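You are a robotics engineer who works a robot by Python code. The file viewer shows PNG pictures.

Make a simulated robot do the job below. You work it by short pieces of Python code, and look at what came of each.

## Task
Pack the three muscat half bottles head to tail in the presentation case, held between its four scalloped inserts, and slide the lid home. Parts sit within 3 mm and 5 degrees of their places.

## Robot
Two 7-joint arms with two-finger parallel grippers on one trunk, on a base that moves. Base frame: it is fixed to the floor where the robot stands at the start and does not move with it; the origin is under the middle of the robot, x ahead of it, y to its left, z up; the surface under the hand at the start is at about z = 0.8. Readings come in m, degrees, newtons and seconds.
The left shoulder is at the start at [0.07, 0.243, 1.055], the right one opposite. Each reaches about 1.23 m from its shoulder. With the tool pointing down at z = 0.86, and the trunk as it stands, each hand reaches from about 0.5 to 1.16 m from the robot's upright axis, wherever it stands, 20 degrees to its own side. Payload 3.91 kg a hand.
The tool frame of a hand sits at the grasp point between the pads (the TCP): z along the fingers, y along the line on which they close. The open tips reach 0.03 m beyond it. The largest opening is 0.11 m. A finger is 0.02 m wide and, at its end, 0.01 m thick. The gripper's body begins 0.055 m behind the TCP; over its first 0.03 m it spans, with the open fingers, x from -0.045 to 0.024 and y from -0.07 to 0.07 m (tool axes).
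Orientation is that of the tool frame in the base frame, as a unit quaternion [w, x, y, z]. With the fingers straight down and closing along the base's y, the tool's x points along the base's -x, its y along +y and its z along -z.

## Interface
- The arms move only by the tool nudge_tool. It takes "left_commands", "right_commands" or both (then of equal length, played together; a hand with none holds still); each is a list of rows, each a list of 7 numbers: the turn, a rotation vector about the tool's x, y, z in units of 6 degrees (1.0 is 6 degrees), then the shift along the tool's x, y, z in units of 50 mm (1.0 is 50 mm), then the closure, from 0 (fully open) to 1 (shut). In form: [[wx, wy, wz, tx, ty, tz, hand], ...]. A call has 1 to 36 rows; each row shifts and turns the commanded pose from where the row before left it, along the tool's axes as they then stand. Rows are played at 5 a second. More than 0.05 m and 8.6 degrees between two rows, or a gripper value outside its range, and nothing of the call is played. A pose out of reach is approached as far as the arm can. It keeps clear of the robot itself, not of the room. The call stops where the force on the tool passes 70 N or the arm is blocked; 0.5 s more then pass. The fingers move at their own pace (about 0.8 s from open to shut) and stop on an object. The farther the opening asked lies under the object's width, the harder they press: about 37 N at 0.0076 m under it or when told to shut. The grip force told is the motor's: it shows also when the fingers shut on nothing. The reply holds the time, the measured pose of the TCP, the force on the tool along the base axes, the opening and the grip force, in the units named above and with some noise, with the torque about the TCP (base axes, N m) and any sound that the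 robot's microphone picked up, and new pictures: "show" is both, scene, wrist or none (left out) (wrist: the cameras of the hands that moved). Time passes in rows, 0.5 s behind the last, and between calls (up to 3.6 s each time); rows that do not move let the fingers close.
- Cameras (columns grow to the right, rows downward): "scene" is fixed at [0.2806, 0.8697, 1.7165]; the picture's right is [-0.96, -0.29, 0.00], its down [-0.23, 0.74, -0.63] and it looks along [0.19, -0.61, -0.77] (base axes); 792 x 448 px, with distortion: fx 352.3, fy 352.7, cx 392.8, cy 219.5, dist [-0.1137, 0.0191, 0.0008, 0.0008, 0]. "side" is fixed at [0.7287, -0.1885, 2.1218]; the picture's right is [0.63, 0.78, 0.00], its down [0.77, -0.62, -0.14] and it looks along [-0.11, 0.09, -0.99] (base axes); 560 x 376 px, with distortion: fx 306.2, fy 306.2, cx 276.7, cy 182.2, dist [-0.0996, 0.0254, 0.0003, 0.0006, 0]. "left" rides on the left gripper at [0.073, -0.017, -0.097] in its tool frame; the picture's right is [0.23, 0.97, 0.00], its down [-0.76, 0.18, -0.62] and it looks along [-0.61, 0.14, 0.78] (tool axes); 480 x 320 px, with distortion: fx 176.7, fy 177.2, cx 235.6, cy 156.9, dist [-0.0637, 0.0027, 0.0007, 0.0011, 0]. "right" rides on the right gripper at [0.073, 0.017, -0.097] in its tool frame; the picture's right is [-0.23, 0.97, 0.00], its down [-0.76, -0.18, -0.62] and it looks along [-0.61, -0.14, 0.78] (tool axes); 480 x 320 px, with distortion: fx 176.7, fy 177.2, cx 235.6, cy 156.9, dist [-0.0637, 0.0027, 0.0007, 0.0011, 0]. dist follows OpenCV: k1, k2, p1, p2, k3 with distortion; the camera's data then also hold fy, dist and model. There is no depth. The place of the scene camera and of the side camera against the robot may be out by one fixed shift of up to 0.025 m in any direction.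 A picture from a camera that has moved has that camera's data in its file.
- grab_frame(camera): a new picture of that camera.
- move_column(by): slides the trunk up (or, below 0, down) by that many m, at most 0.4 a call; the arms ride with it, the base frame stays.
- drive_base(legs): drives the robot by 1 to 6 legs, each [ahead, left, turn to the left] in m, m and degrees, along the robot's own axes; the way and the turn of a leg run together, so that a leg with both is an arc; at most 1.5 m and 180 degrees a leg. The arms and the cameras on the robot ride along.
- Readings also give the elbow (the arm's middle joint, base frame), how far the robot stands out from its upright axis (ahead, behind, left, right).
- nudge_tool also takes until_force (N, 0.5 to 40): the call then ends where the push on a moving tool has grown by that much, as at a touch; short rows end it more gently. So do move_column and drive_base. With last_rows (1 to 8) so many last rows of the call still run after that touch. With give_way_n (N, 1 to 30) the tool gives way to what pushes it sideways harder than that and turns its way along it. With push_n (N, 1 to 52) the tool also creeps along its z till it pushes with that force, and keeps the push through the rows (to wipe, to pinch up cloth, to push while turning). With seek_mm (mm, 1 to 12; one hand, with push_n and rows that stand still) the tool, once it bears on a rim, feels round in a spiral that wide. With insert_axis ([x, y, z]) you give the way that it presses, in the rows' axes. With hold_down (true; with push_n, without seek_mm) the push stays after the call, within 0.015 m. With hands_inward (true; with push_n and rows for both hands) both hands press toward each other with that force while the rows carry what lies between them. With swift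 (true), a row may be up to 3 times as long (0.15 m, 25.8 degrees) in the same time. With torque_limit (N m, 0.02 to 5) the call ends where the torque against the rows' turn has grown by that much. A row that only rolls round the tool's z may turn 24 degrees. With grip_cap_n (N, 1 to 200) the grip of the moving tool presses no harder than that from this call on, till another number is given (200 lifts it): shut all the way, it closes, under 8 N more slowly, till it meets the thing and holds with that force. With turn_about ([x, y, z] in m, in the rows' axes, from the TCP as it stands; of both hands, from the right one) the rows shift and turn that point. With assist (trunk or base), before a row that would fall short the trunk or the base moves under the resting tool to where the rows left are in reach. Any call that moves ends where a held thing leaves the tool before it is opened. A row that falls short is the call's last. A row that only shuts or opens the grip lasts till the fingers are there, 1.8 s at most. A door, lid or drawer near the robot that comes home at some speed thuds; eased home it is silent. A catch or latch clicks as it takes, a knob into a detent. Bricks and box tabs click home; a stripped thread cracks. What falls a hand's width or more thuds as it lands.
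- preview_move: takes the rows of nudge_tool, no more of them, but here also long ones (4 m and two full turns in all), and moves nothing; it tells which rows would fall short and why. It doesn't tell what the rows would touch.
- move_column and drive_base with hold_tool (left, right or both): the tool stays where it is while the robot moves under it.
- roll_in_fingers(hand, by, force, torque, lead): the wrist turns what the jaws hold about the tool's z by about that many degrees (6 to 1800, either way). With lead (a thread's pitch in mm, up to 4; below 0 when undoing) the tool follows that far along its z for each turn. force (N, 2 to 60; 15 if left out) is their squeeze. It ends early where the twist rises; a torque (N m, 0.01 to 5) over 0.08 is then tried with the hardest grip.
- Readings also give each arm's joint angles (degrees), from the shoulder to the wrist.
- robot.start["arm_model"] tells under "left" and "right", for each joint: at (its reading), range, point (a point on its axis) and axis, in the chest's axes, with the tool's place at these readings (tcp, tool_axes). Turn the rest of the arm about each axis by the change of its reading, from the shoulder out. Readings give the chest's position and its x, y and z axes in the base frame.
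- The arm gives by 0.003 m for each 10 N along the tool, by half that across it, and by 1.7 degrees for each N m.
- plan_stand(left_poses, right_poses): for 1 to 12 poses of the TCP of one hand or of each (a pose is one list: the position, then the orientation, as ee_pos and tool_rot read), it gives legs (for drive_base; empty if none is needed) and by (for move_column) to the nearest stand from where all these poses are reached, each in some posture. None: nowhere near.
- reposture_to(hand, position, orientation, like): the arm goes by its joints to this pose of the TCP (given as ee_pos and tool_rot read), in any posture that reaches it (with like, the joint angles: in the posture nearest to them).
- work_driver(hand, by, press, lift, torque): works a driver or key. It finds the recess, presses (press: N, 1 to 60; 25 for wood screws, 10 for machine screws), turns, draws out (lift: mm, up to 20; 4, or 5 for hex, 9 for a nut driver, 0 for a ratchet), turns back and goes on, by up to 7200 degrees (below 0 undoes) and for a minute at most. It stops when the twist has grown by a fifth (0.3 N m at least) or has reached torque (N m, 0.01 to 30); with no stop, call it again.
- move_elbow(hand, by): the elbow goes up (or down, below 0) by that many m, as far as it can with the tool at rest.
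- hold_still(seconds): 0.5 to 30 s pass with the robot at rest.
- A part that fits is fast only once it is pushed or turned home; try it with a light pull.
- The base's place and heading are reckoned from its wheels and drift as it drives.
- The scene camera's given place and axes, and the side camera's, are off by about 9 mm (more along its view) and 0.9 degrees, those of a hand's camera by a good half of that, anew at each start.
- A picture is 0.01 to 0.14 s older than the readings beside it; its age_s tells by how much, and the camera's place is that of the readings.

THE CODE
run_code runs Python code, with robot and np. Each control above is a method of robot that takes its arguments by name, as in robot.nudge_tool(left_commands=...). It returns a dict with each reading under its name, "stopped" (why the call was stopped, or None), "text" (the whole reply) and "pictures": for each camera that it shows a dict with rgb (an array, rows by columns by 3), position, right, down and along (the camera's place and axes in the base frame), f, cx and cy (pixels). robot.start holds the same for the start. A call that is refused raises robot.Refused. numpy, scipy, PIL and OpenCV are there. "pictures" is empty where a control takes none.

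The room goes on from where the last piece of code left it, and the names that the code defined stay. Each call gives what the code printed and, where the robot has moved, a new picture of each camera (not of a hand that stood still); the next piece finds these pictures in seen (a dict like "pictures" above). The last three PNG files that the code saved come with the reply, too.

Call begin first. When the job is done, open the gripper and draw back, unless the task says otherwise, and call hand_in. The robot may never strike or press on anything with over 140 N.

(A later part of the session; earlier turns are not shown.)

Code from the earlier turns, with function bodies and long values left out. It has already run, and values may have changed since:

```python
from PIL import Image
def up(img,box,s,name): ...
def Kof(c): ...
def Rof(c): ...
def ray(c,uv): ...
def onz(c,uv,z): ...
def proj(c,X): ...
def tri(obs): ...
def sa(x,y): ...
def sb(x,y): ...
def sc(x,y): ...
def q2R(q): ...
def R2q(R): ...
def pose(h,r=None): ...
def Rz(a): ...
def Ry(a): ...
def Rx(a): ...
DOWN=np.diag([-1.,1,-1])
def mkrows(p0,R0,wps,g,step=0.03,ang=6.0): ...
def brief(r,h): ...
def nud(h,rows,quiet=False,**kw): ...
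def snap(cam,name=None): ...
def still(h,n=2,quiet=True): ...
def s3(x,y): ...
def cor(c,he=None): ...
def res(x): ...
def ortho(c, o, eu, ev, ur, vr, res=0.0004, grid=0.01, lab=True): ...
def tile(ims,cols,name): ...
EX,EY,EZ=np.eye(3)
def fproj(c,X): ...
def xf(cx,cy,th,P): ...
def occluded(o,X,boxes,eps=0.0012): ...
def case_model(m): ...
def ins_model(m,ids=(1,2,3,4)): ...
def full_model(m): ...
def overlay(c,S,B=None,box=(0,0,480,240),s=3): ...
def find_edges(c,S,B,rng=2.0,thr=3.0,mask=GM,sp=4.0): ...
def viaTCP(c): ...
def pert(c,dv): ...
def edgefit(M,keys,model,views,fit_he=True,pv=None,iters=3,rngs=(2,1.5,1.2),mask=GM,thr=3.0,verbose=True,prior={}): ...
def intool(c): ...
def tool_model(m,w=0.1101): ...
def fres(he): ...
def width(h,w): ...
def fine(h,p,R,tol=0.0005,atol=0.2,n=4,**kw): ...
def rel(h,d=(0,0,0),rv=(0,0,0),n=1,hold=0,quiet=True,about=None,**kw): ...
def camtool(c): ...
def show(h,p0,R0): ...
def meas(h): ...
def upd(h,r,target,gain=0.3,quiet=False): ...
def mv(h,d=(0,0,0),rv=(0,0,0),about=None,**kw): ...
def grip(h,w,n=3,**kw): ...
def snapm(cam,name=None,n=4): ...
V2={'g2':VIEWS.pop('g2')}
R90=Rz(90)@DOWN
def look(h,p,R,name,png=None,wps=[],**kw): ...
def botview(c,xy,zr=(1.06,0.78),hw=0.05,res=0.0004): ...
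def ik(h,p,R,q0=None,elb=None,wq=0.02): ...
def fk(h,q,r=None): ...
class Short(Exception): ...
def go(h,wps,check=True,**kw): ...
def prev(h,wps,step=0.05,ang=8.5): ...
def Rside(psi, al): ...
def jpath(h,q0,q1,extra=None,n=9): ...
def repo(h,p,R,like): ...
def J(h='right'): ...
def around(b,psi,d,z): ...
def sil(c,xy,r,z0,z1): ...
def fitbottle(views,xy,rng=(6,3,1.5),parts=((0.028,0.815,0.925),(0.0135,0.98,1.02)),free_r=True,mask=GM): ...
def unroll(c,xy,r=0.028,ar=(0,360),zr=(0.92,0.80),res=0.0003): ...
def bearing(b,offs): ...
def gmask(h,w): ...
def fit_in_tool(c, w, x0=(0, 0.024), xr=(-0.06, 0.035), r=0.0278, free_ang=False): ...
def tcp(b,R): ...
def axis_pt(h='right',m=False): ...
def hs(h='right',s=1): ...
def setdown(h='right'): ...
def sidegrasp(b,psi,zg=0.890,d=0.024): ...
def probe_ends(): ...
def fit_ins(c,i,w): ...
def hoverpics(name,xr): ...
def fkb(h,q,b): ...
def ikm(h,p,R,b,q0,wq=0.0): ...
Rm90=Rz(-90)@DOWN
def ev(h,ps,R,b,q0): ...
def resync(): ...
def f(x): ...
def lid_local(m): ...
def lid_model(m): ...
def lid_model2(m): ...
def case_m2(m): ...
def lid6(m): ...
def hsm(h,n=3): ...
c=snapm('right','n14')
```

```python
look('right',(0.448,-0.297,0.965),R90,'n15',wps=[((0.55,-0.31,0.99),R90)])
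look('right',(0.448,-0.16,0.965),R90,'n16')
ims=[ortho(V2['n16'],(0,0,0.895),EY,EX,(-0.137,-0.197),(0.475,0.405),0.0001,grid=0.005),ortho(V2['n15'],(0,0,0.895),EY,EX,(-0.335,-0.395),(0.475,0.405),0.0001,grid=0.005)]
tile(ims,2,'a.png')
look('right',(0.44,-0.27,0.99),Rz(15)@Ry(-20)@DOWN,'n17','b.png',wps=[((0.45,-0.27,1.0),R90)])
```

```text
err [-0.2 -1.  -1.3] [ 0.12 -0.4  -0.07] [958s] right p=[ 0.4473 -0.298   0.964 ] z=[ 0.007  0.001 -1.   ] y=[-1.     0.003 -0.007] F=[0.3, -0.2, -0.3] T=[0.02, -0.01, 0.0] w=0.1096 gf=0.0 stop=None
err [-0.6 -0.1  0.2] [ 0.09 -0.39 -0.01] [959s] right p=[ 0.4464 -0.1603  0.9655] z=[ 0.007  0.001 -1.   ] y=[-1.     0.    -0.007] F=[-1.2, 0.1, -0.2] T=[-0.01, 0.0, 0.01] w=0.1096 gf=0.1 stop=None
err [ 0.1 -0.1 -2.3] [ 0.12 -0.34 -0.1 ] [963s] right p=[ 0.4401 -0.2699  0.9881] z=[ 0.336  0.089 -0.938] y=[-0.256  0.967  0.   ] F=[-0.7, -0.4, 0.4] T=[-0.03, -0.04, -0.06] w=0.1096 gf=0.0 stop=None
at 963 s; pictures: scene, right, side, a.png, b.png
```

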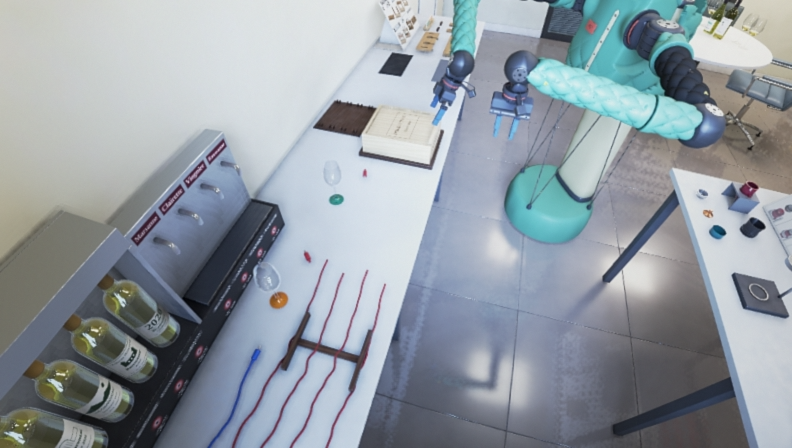

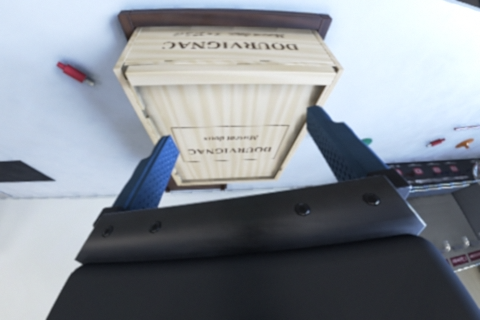

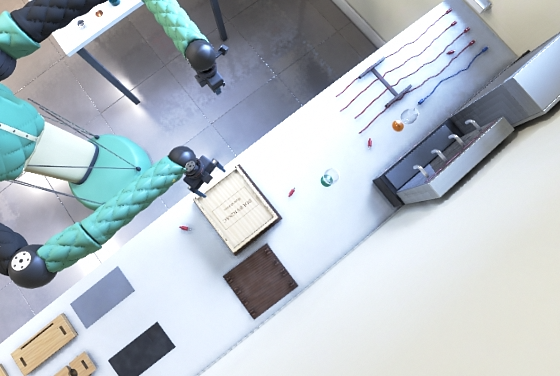

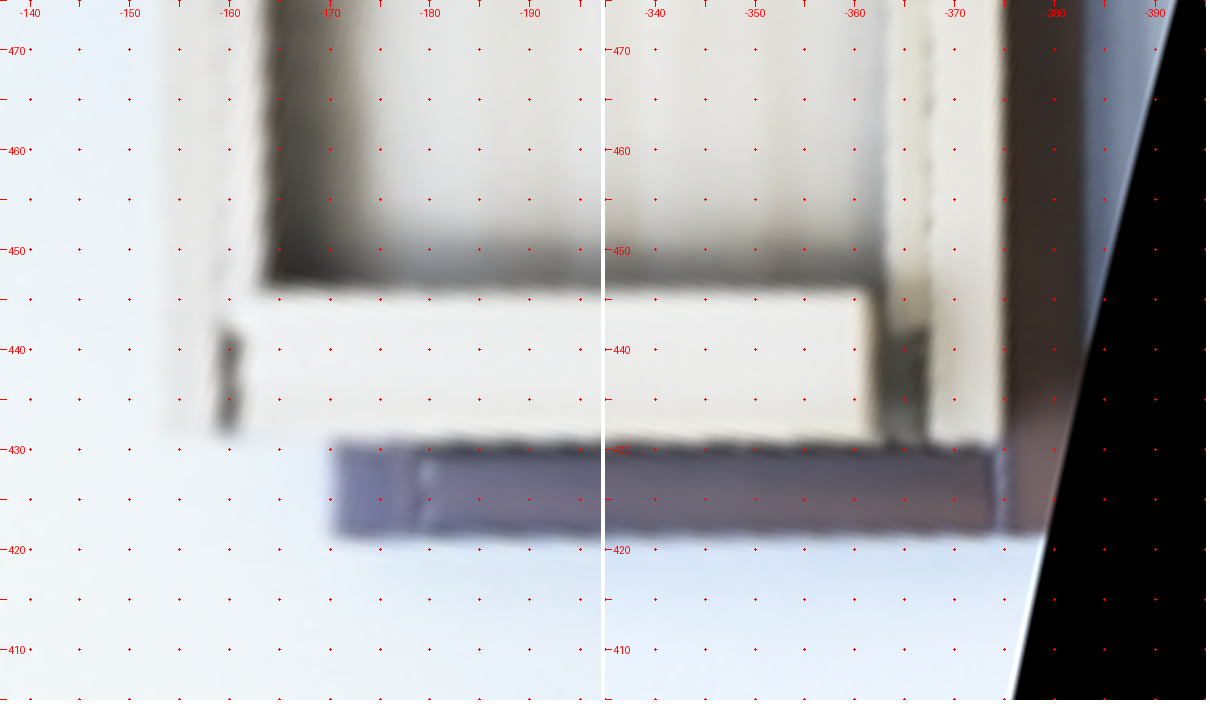

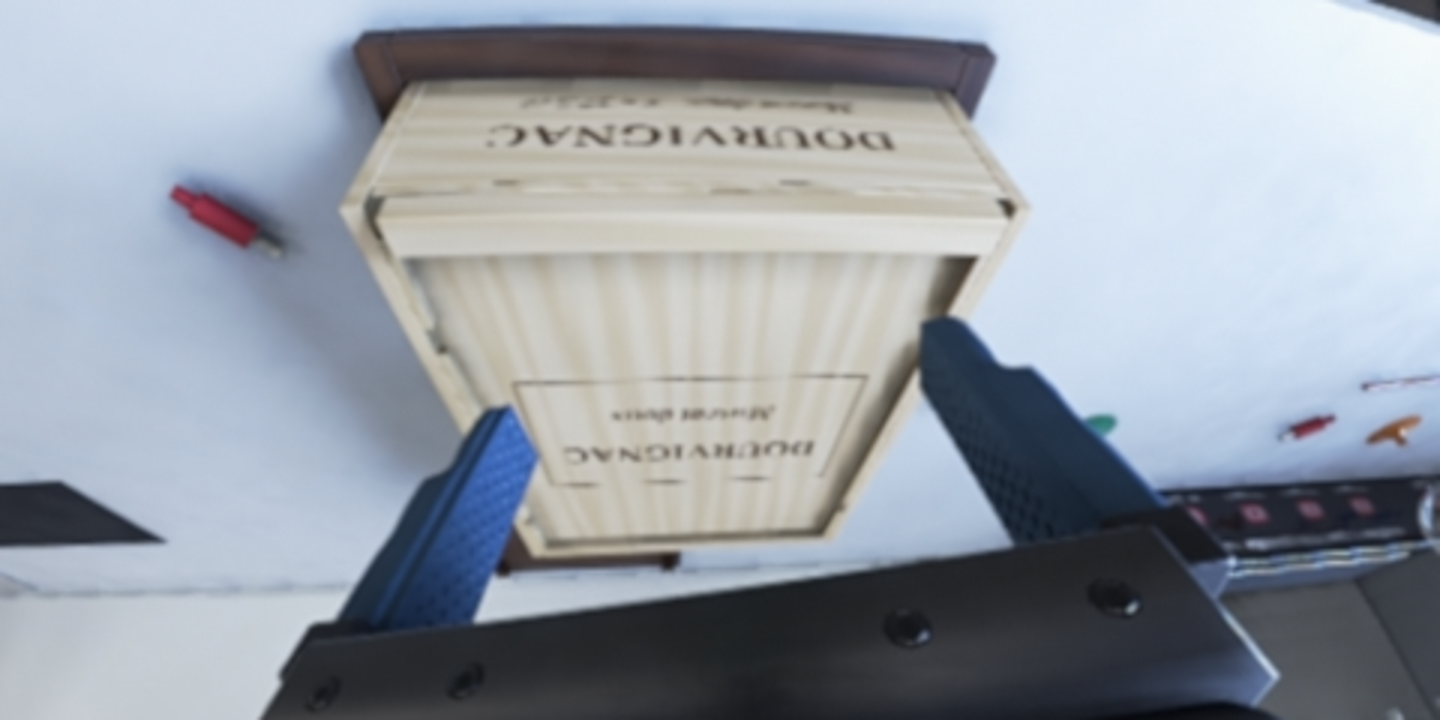

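```python
W=[((0.42,-0.45,1.10),Rz(40)@DOWN),((0.38,-0.68,1.15),Rz(40)@DOWN)]
prev('right',W); go('right',W)
grip('left',0.11,2)
s=snapm('scene','fin',n=4);d=snapm('side','find',n=4)
P0=robot.start['pictures']
tile([Image.fromarray(x).crop((150,0,500,448)).resize((700,896),Image.BICUBIC) for x in (P0['scene']['rgb'],s['rgb'])],2,'a.png')
tile([Image.fromarray(x).resize((952,639),Image.BICUBIC) for x in (P0['side']['rgb'],d['rgb'])],2,'b.png')
```

```text
10 every row is in reach
err [-1.1  0.5 -1.6] [ 0.13 -0.36 -0.17] [967s] right p=[ 0.3791 -0.6794  1.1488] z=[ 0.006  0.002 -1.   ] y=[-0.64   0.769 -0.002] F=[-0.5, -0.4, 0.7] T=[0.01, 0.01, 0.0] w=0.1096 gf=0.1 stop=None
err [-1.2  0.2  1.7] [ 0.2   0.29 -0.04] [968s] left p=[ 0.1992 -0.0499  1.1021] z=[-0.006  0.003 -1.   ] y=[ 1.    -0.003 -0.006] F=[-0.1, 0.4, -0.7] T=[0.01, -0.01, -0.01] w=0.1099 gf=0.2 stop=None
at 968 s; pictures: scene, right, left, side, a.png, b.png
```

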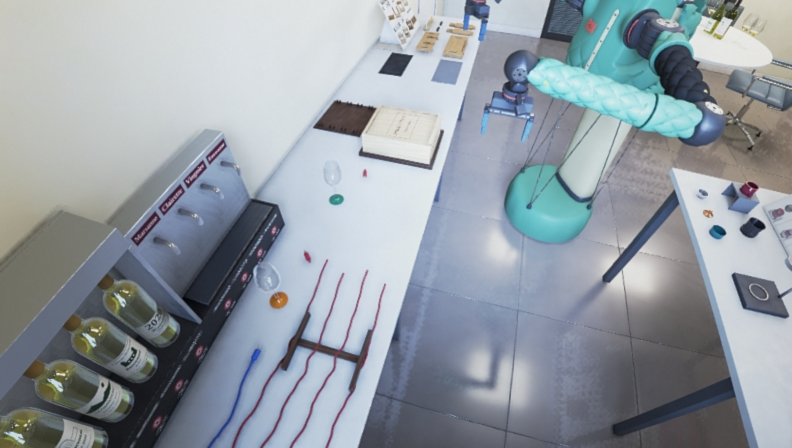

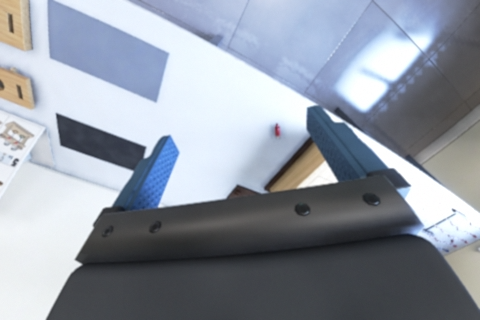

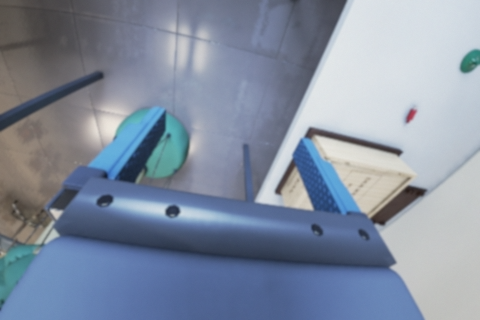

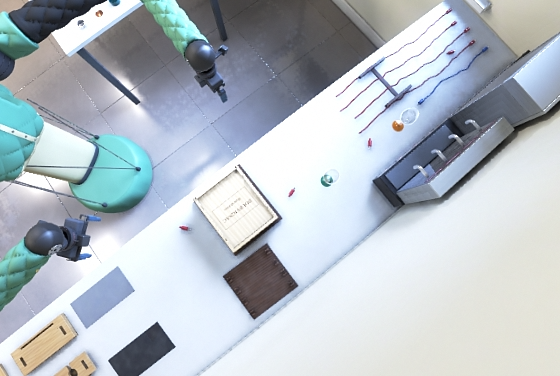

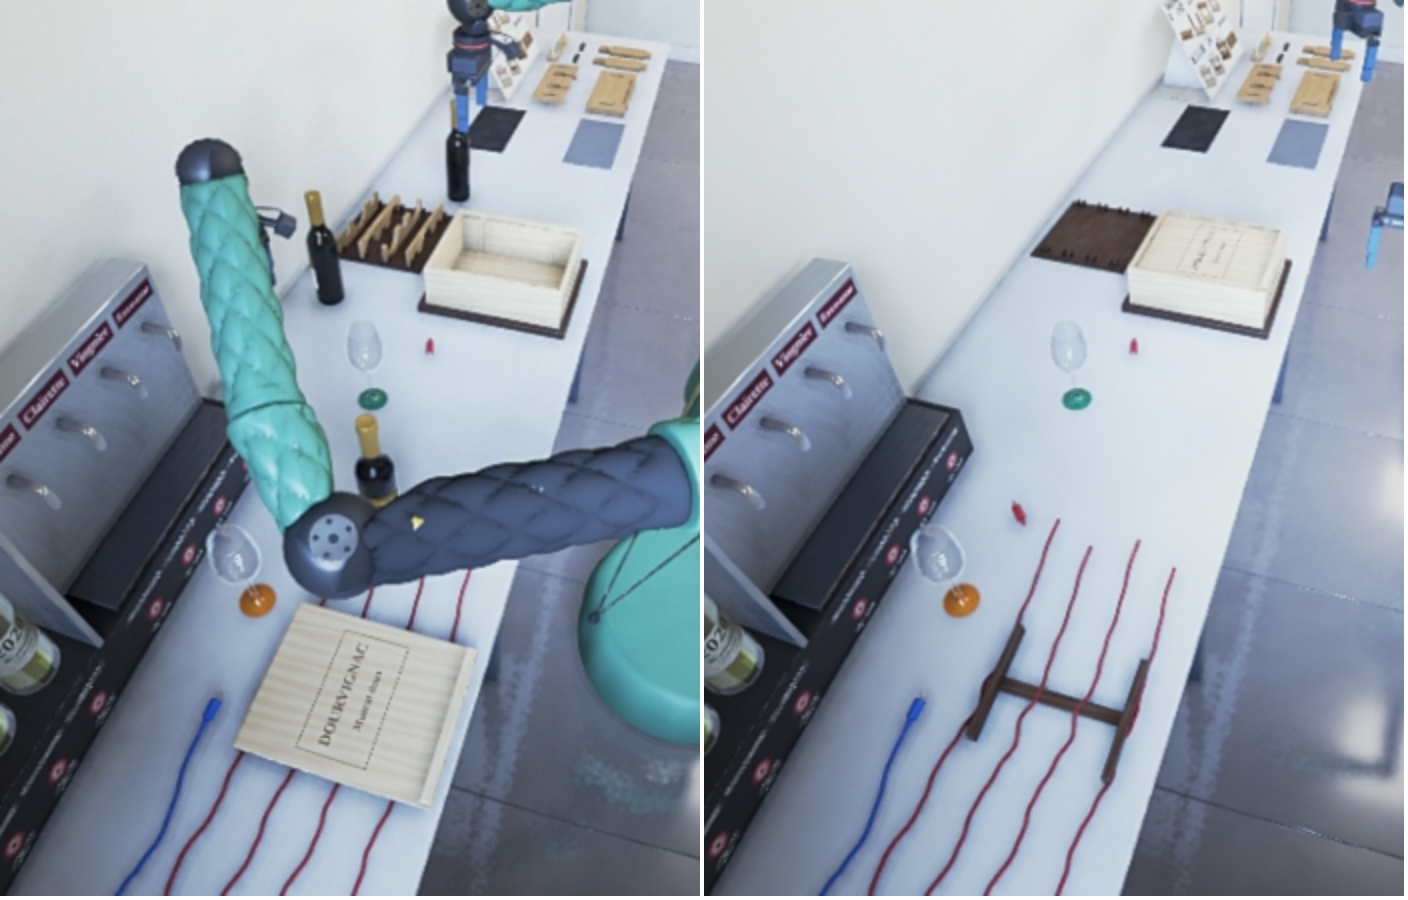

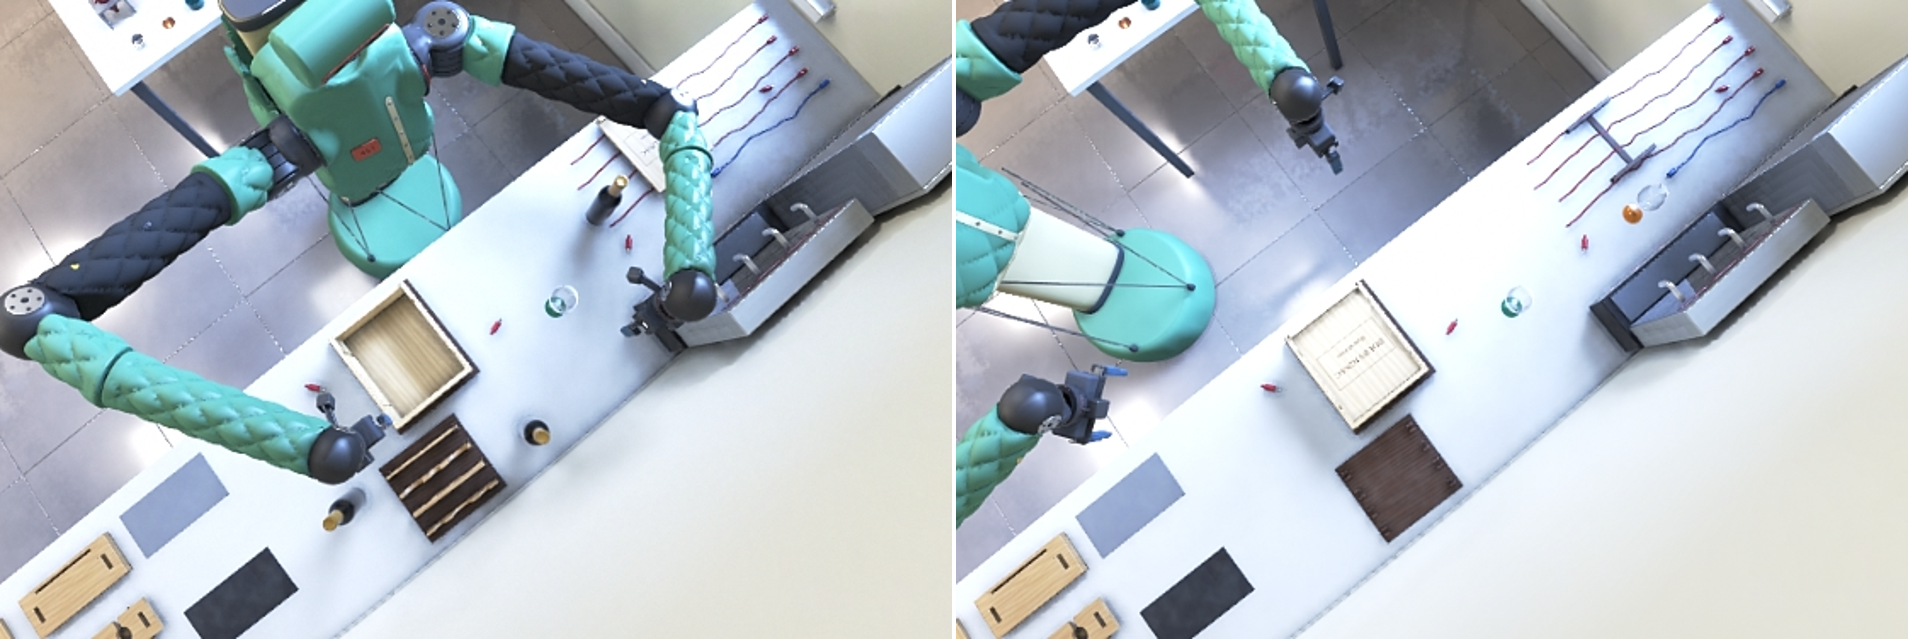

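Request:
hand_in()

```text
Handed in.
```

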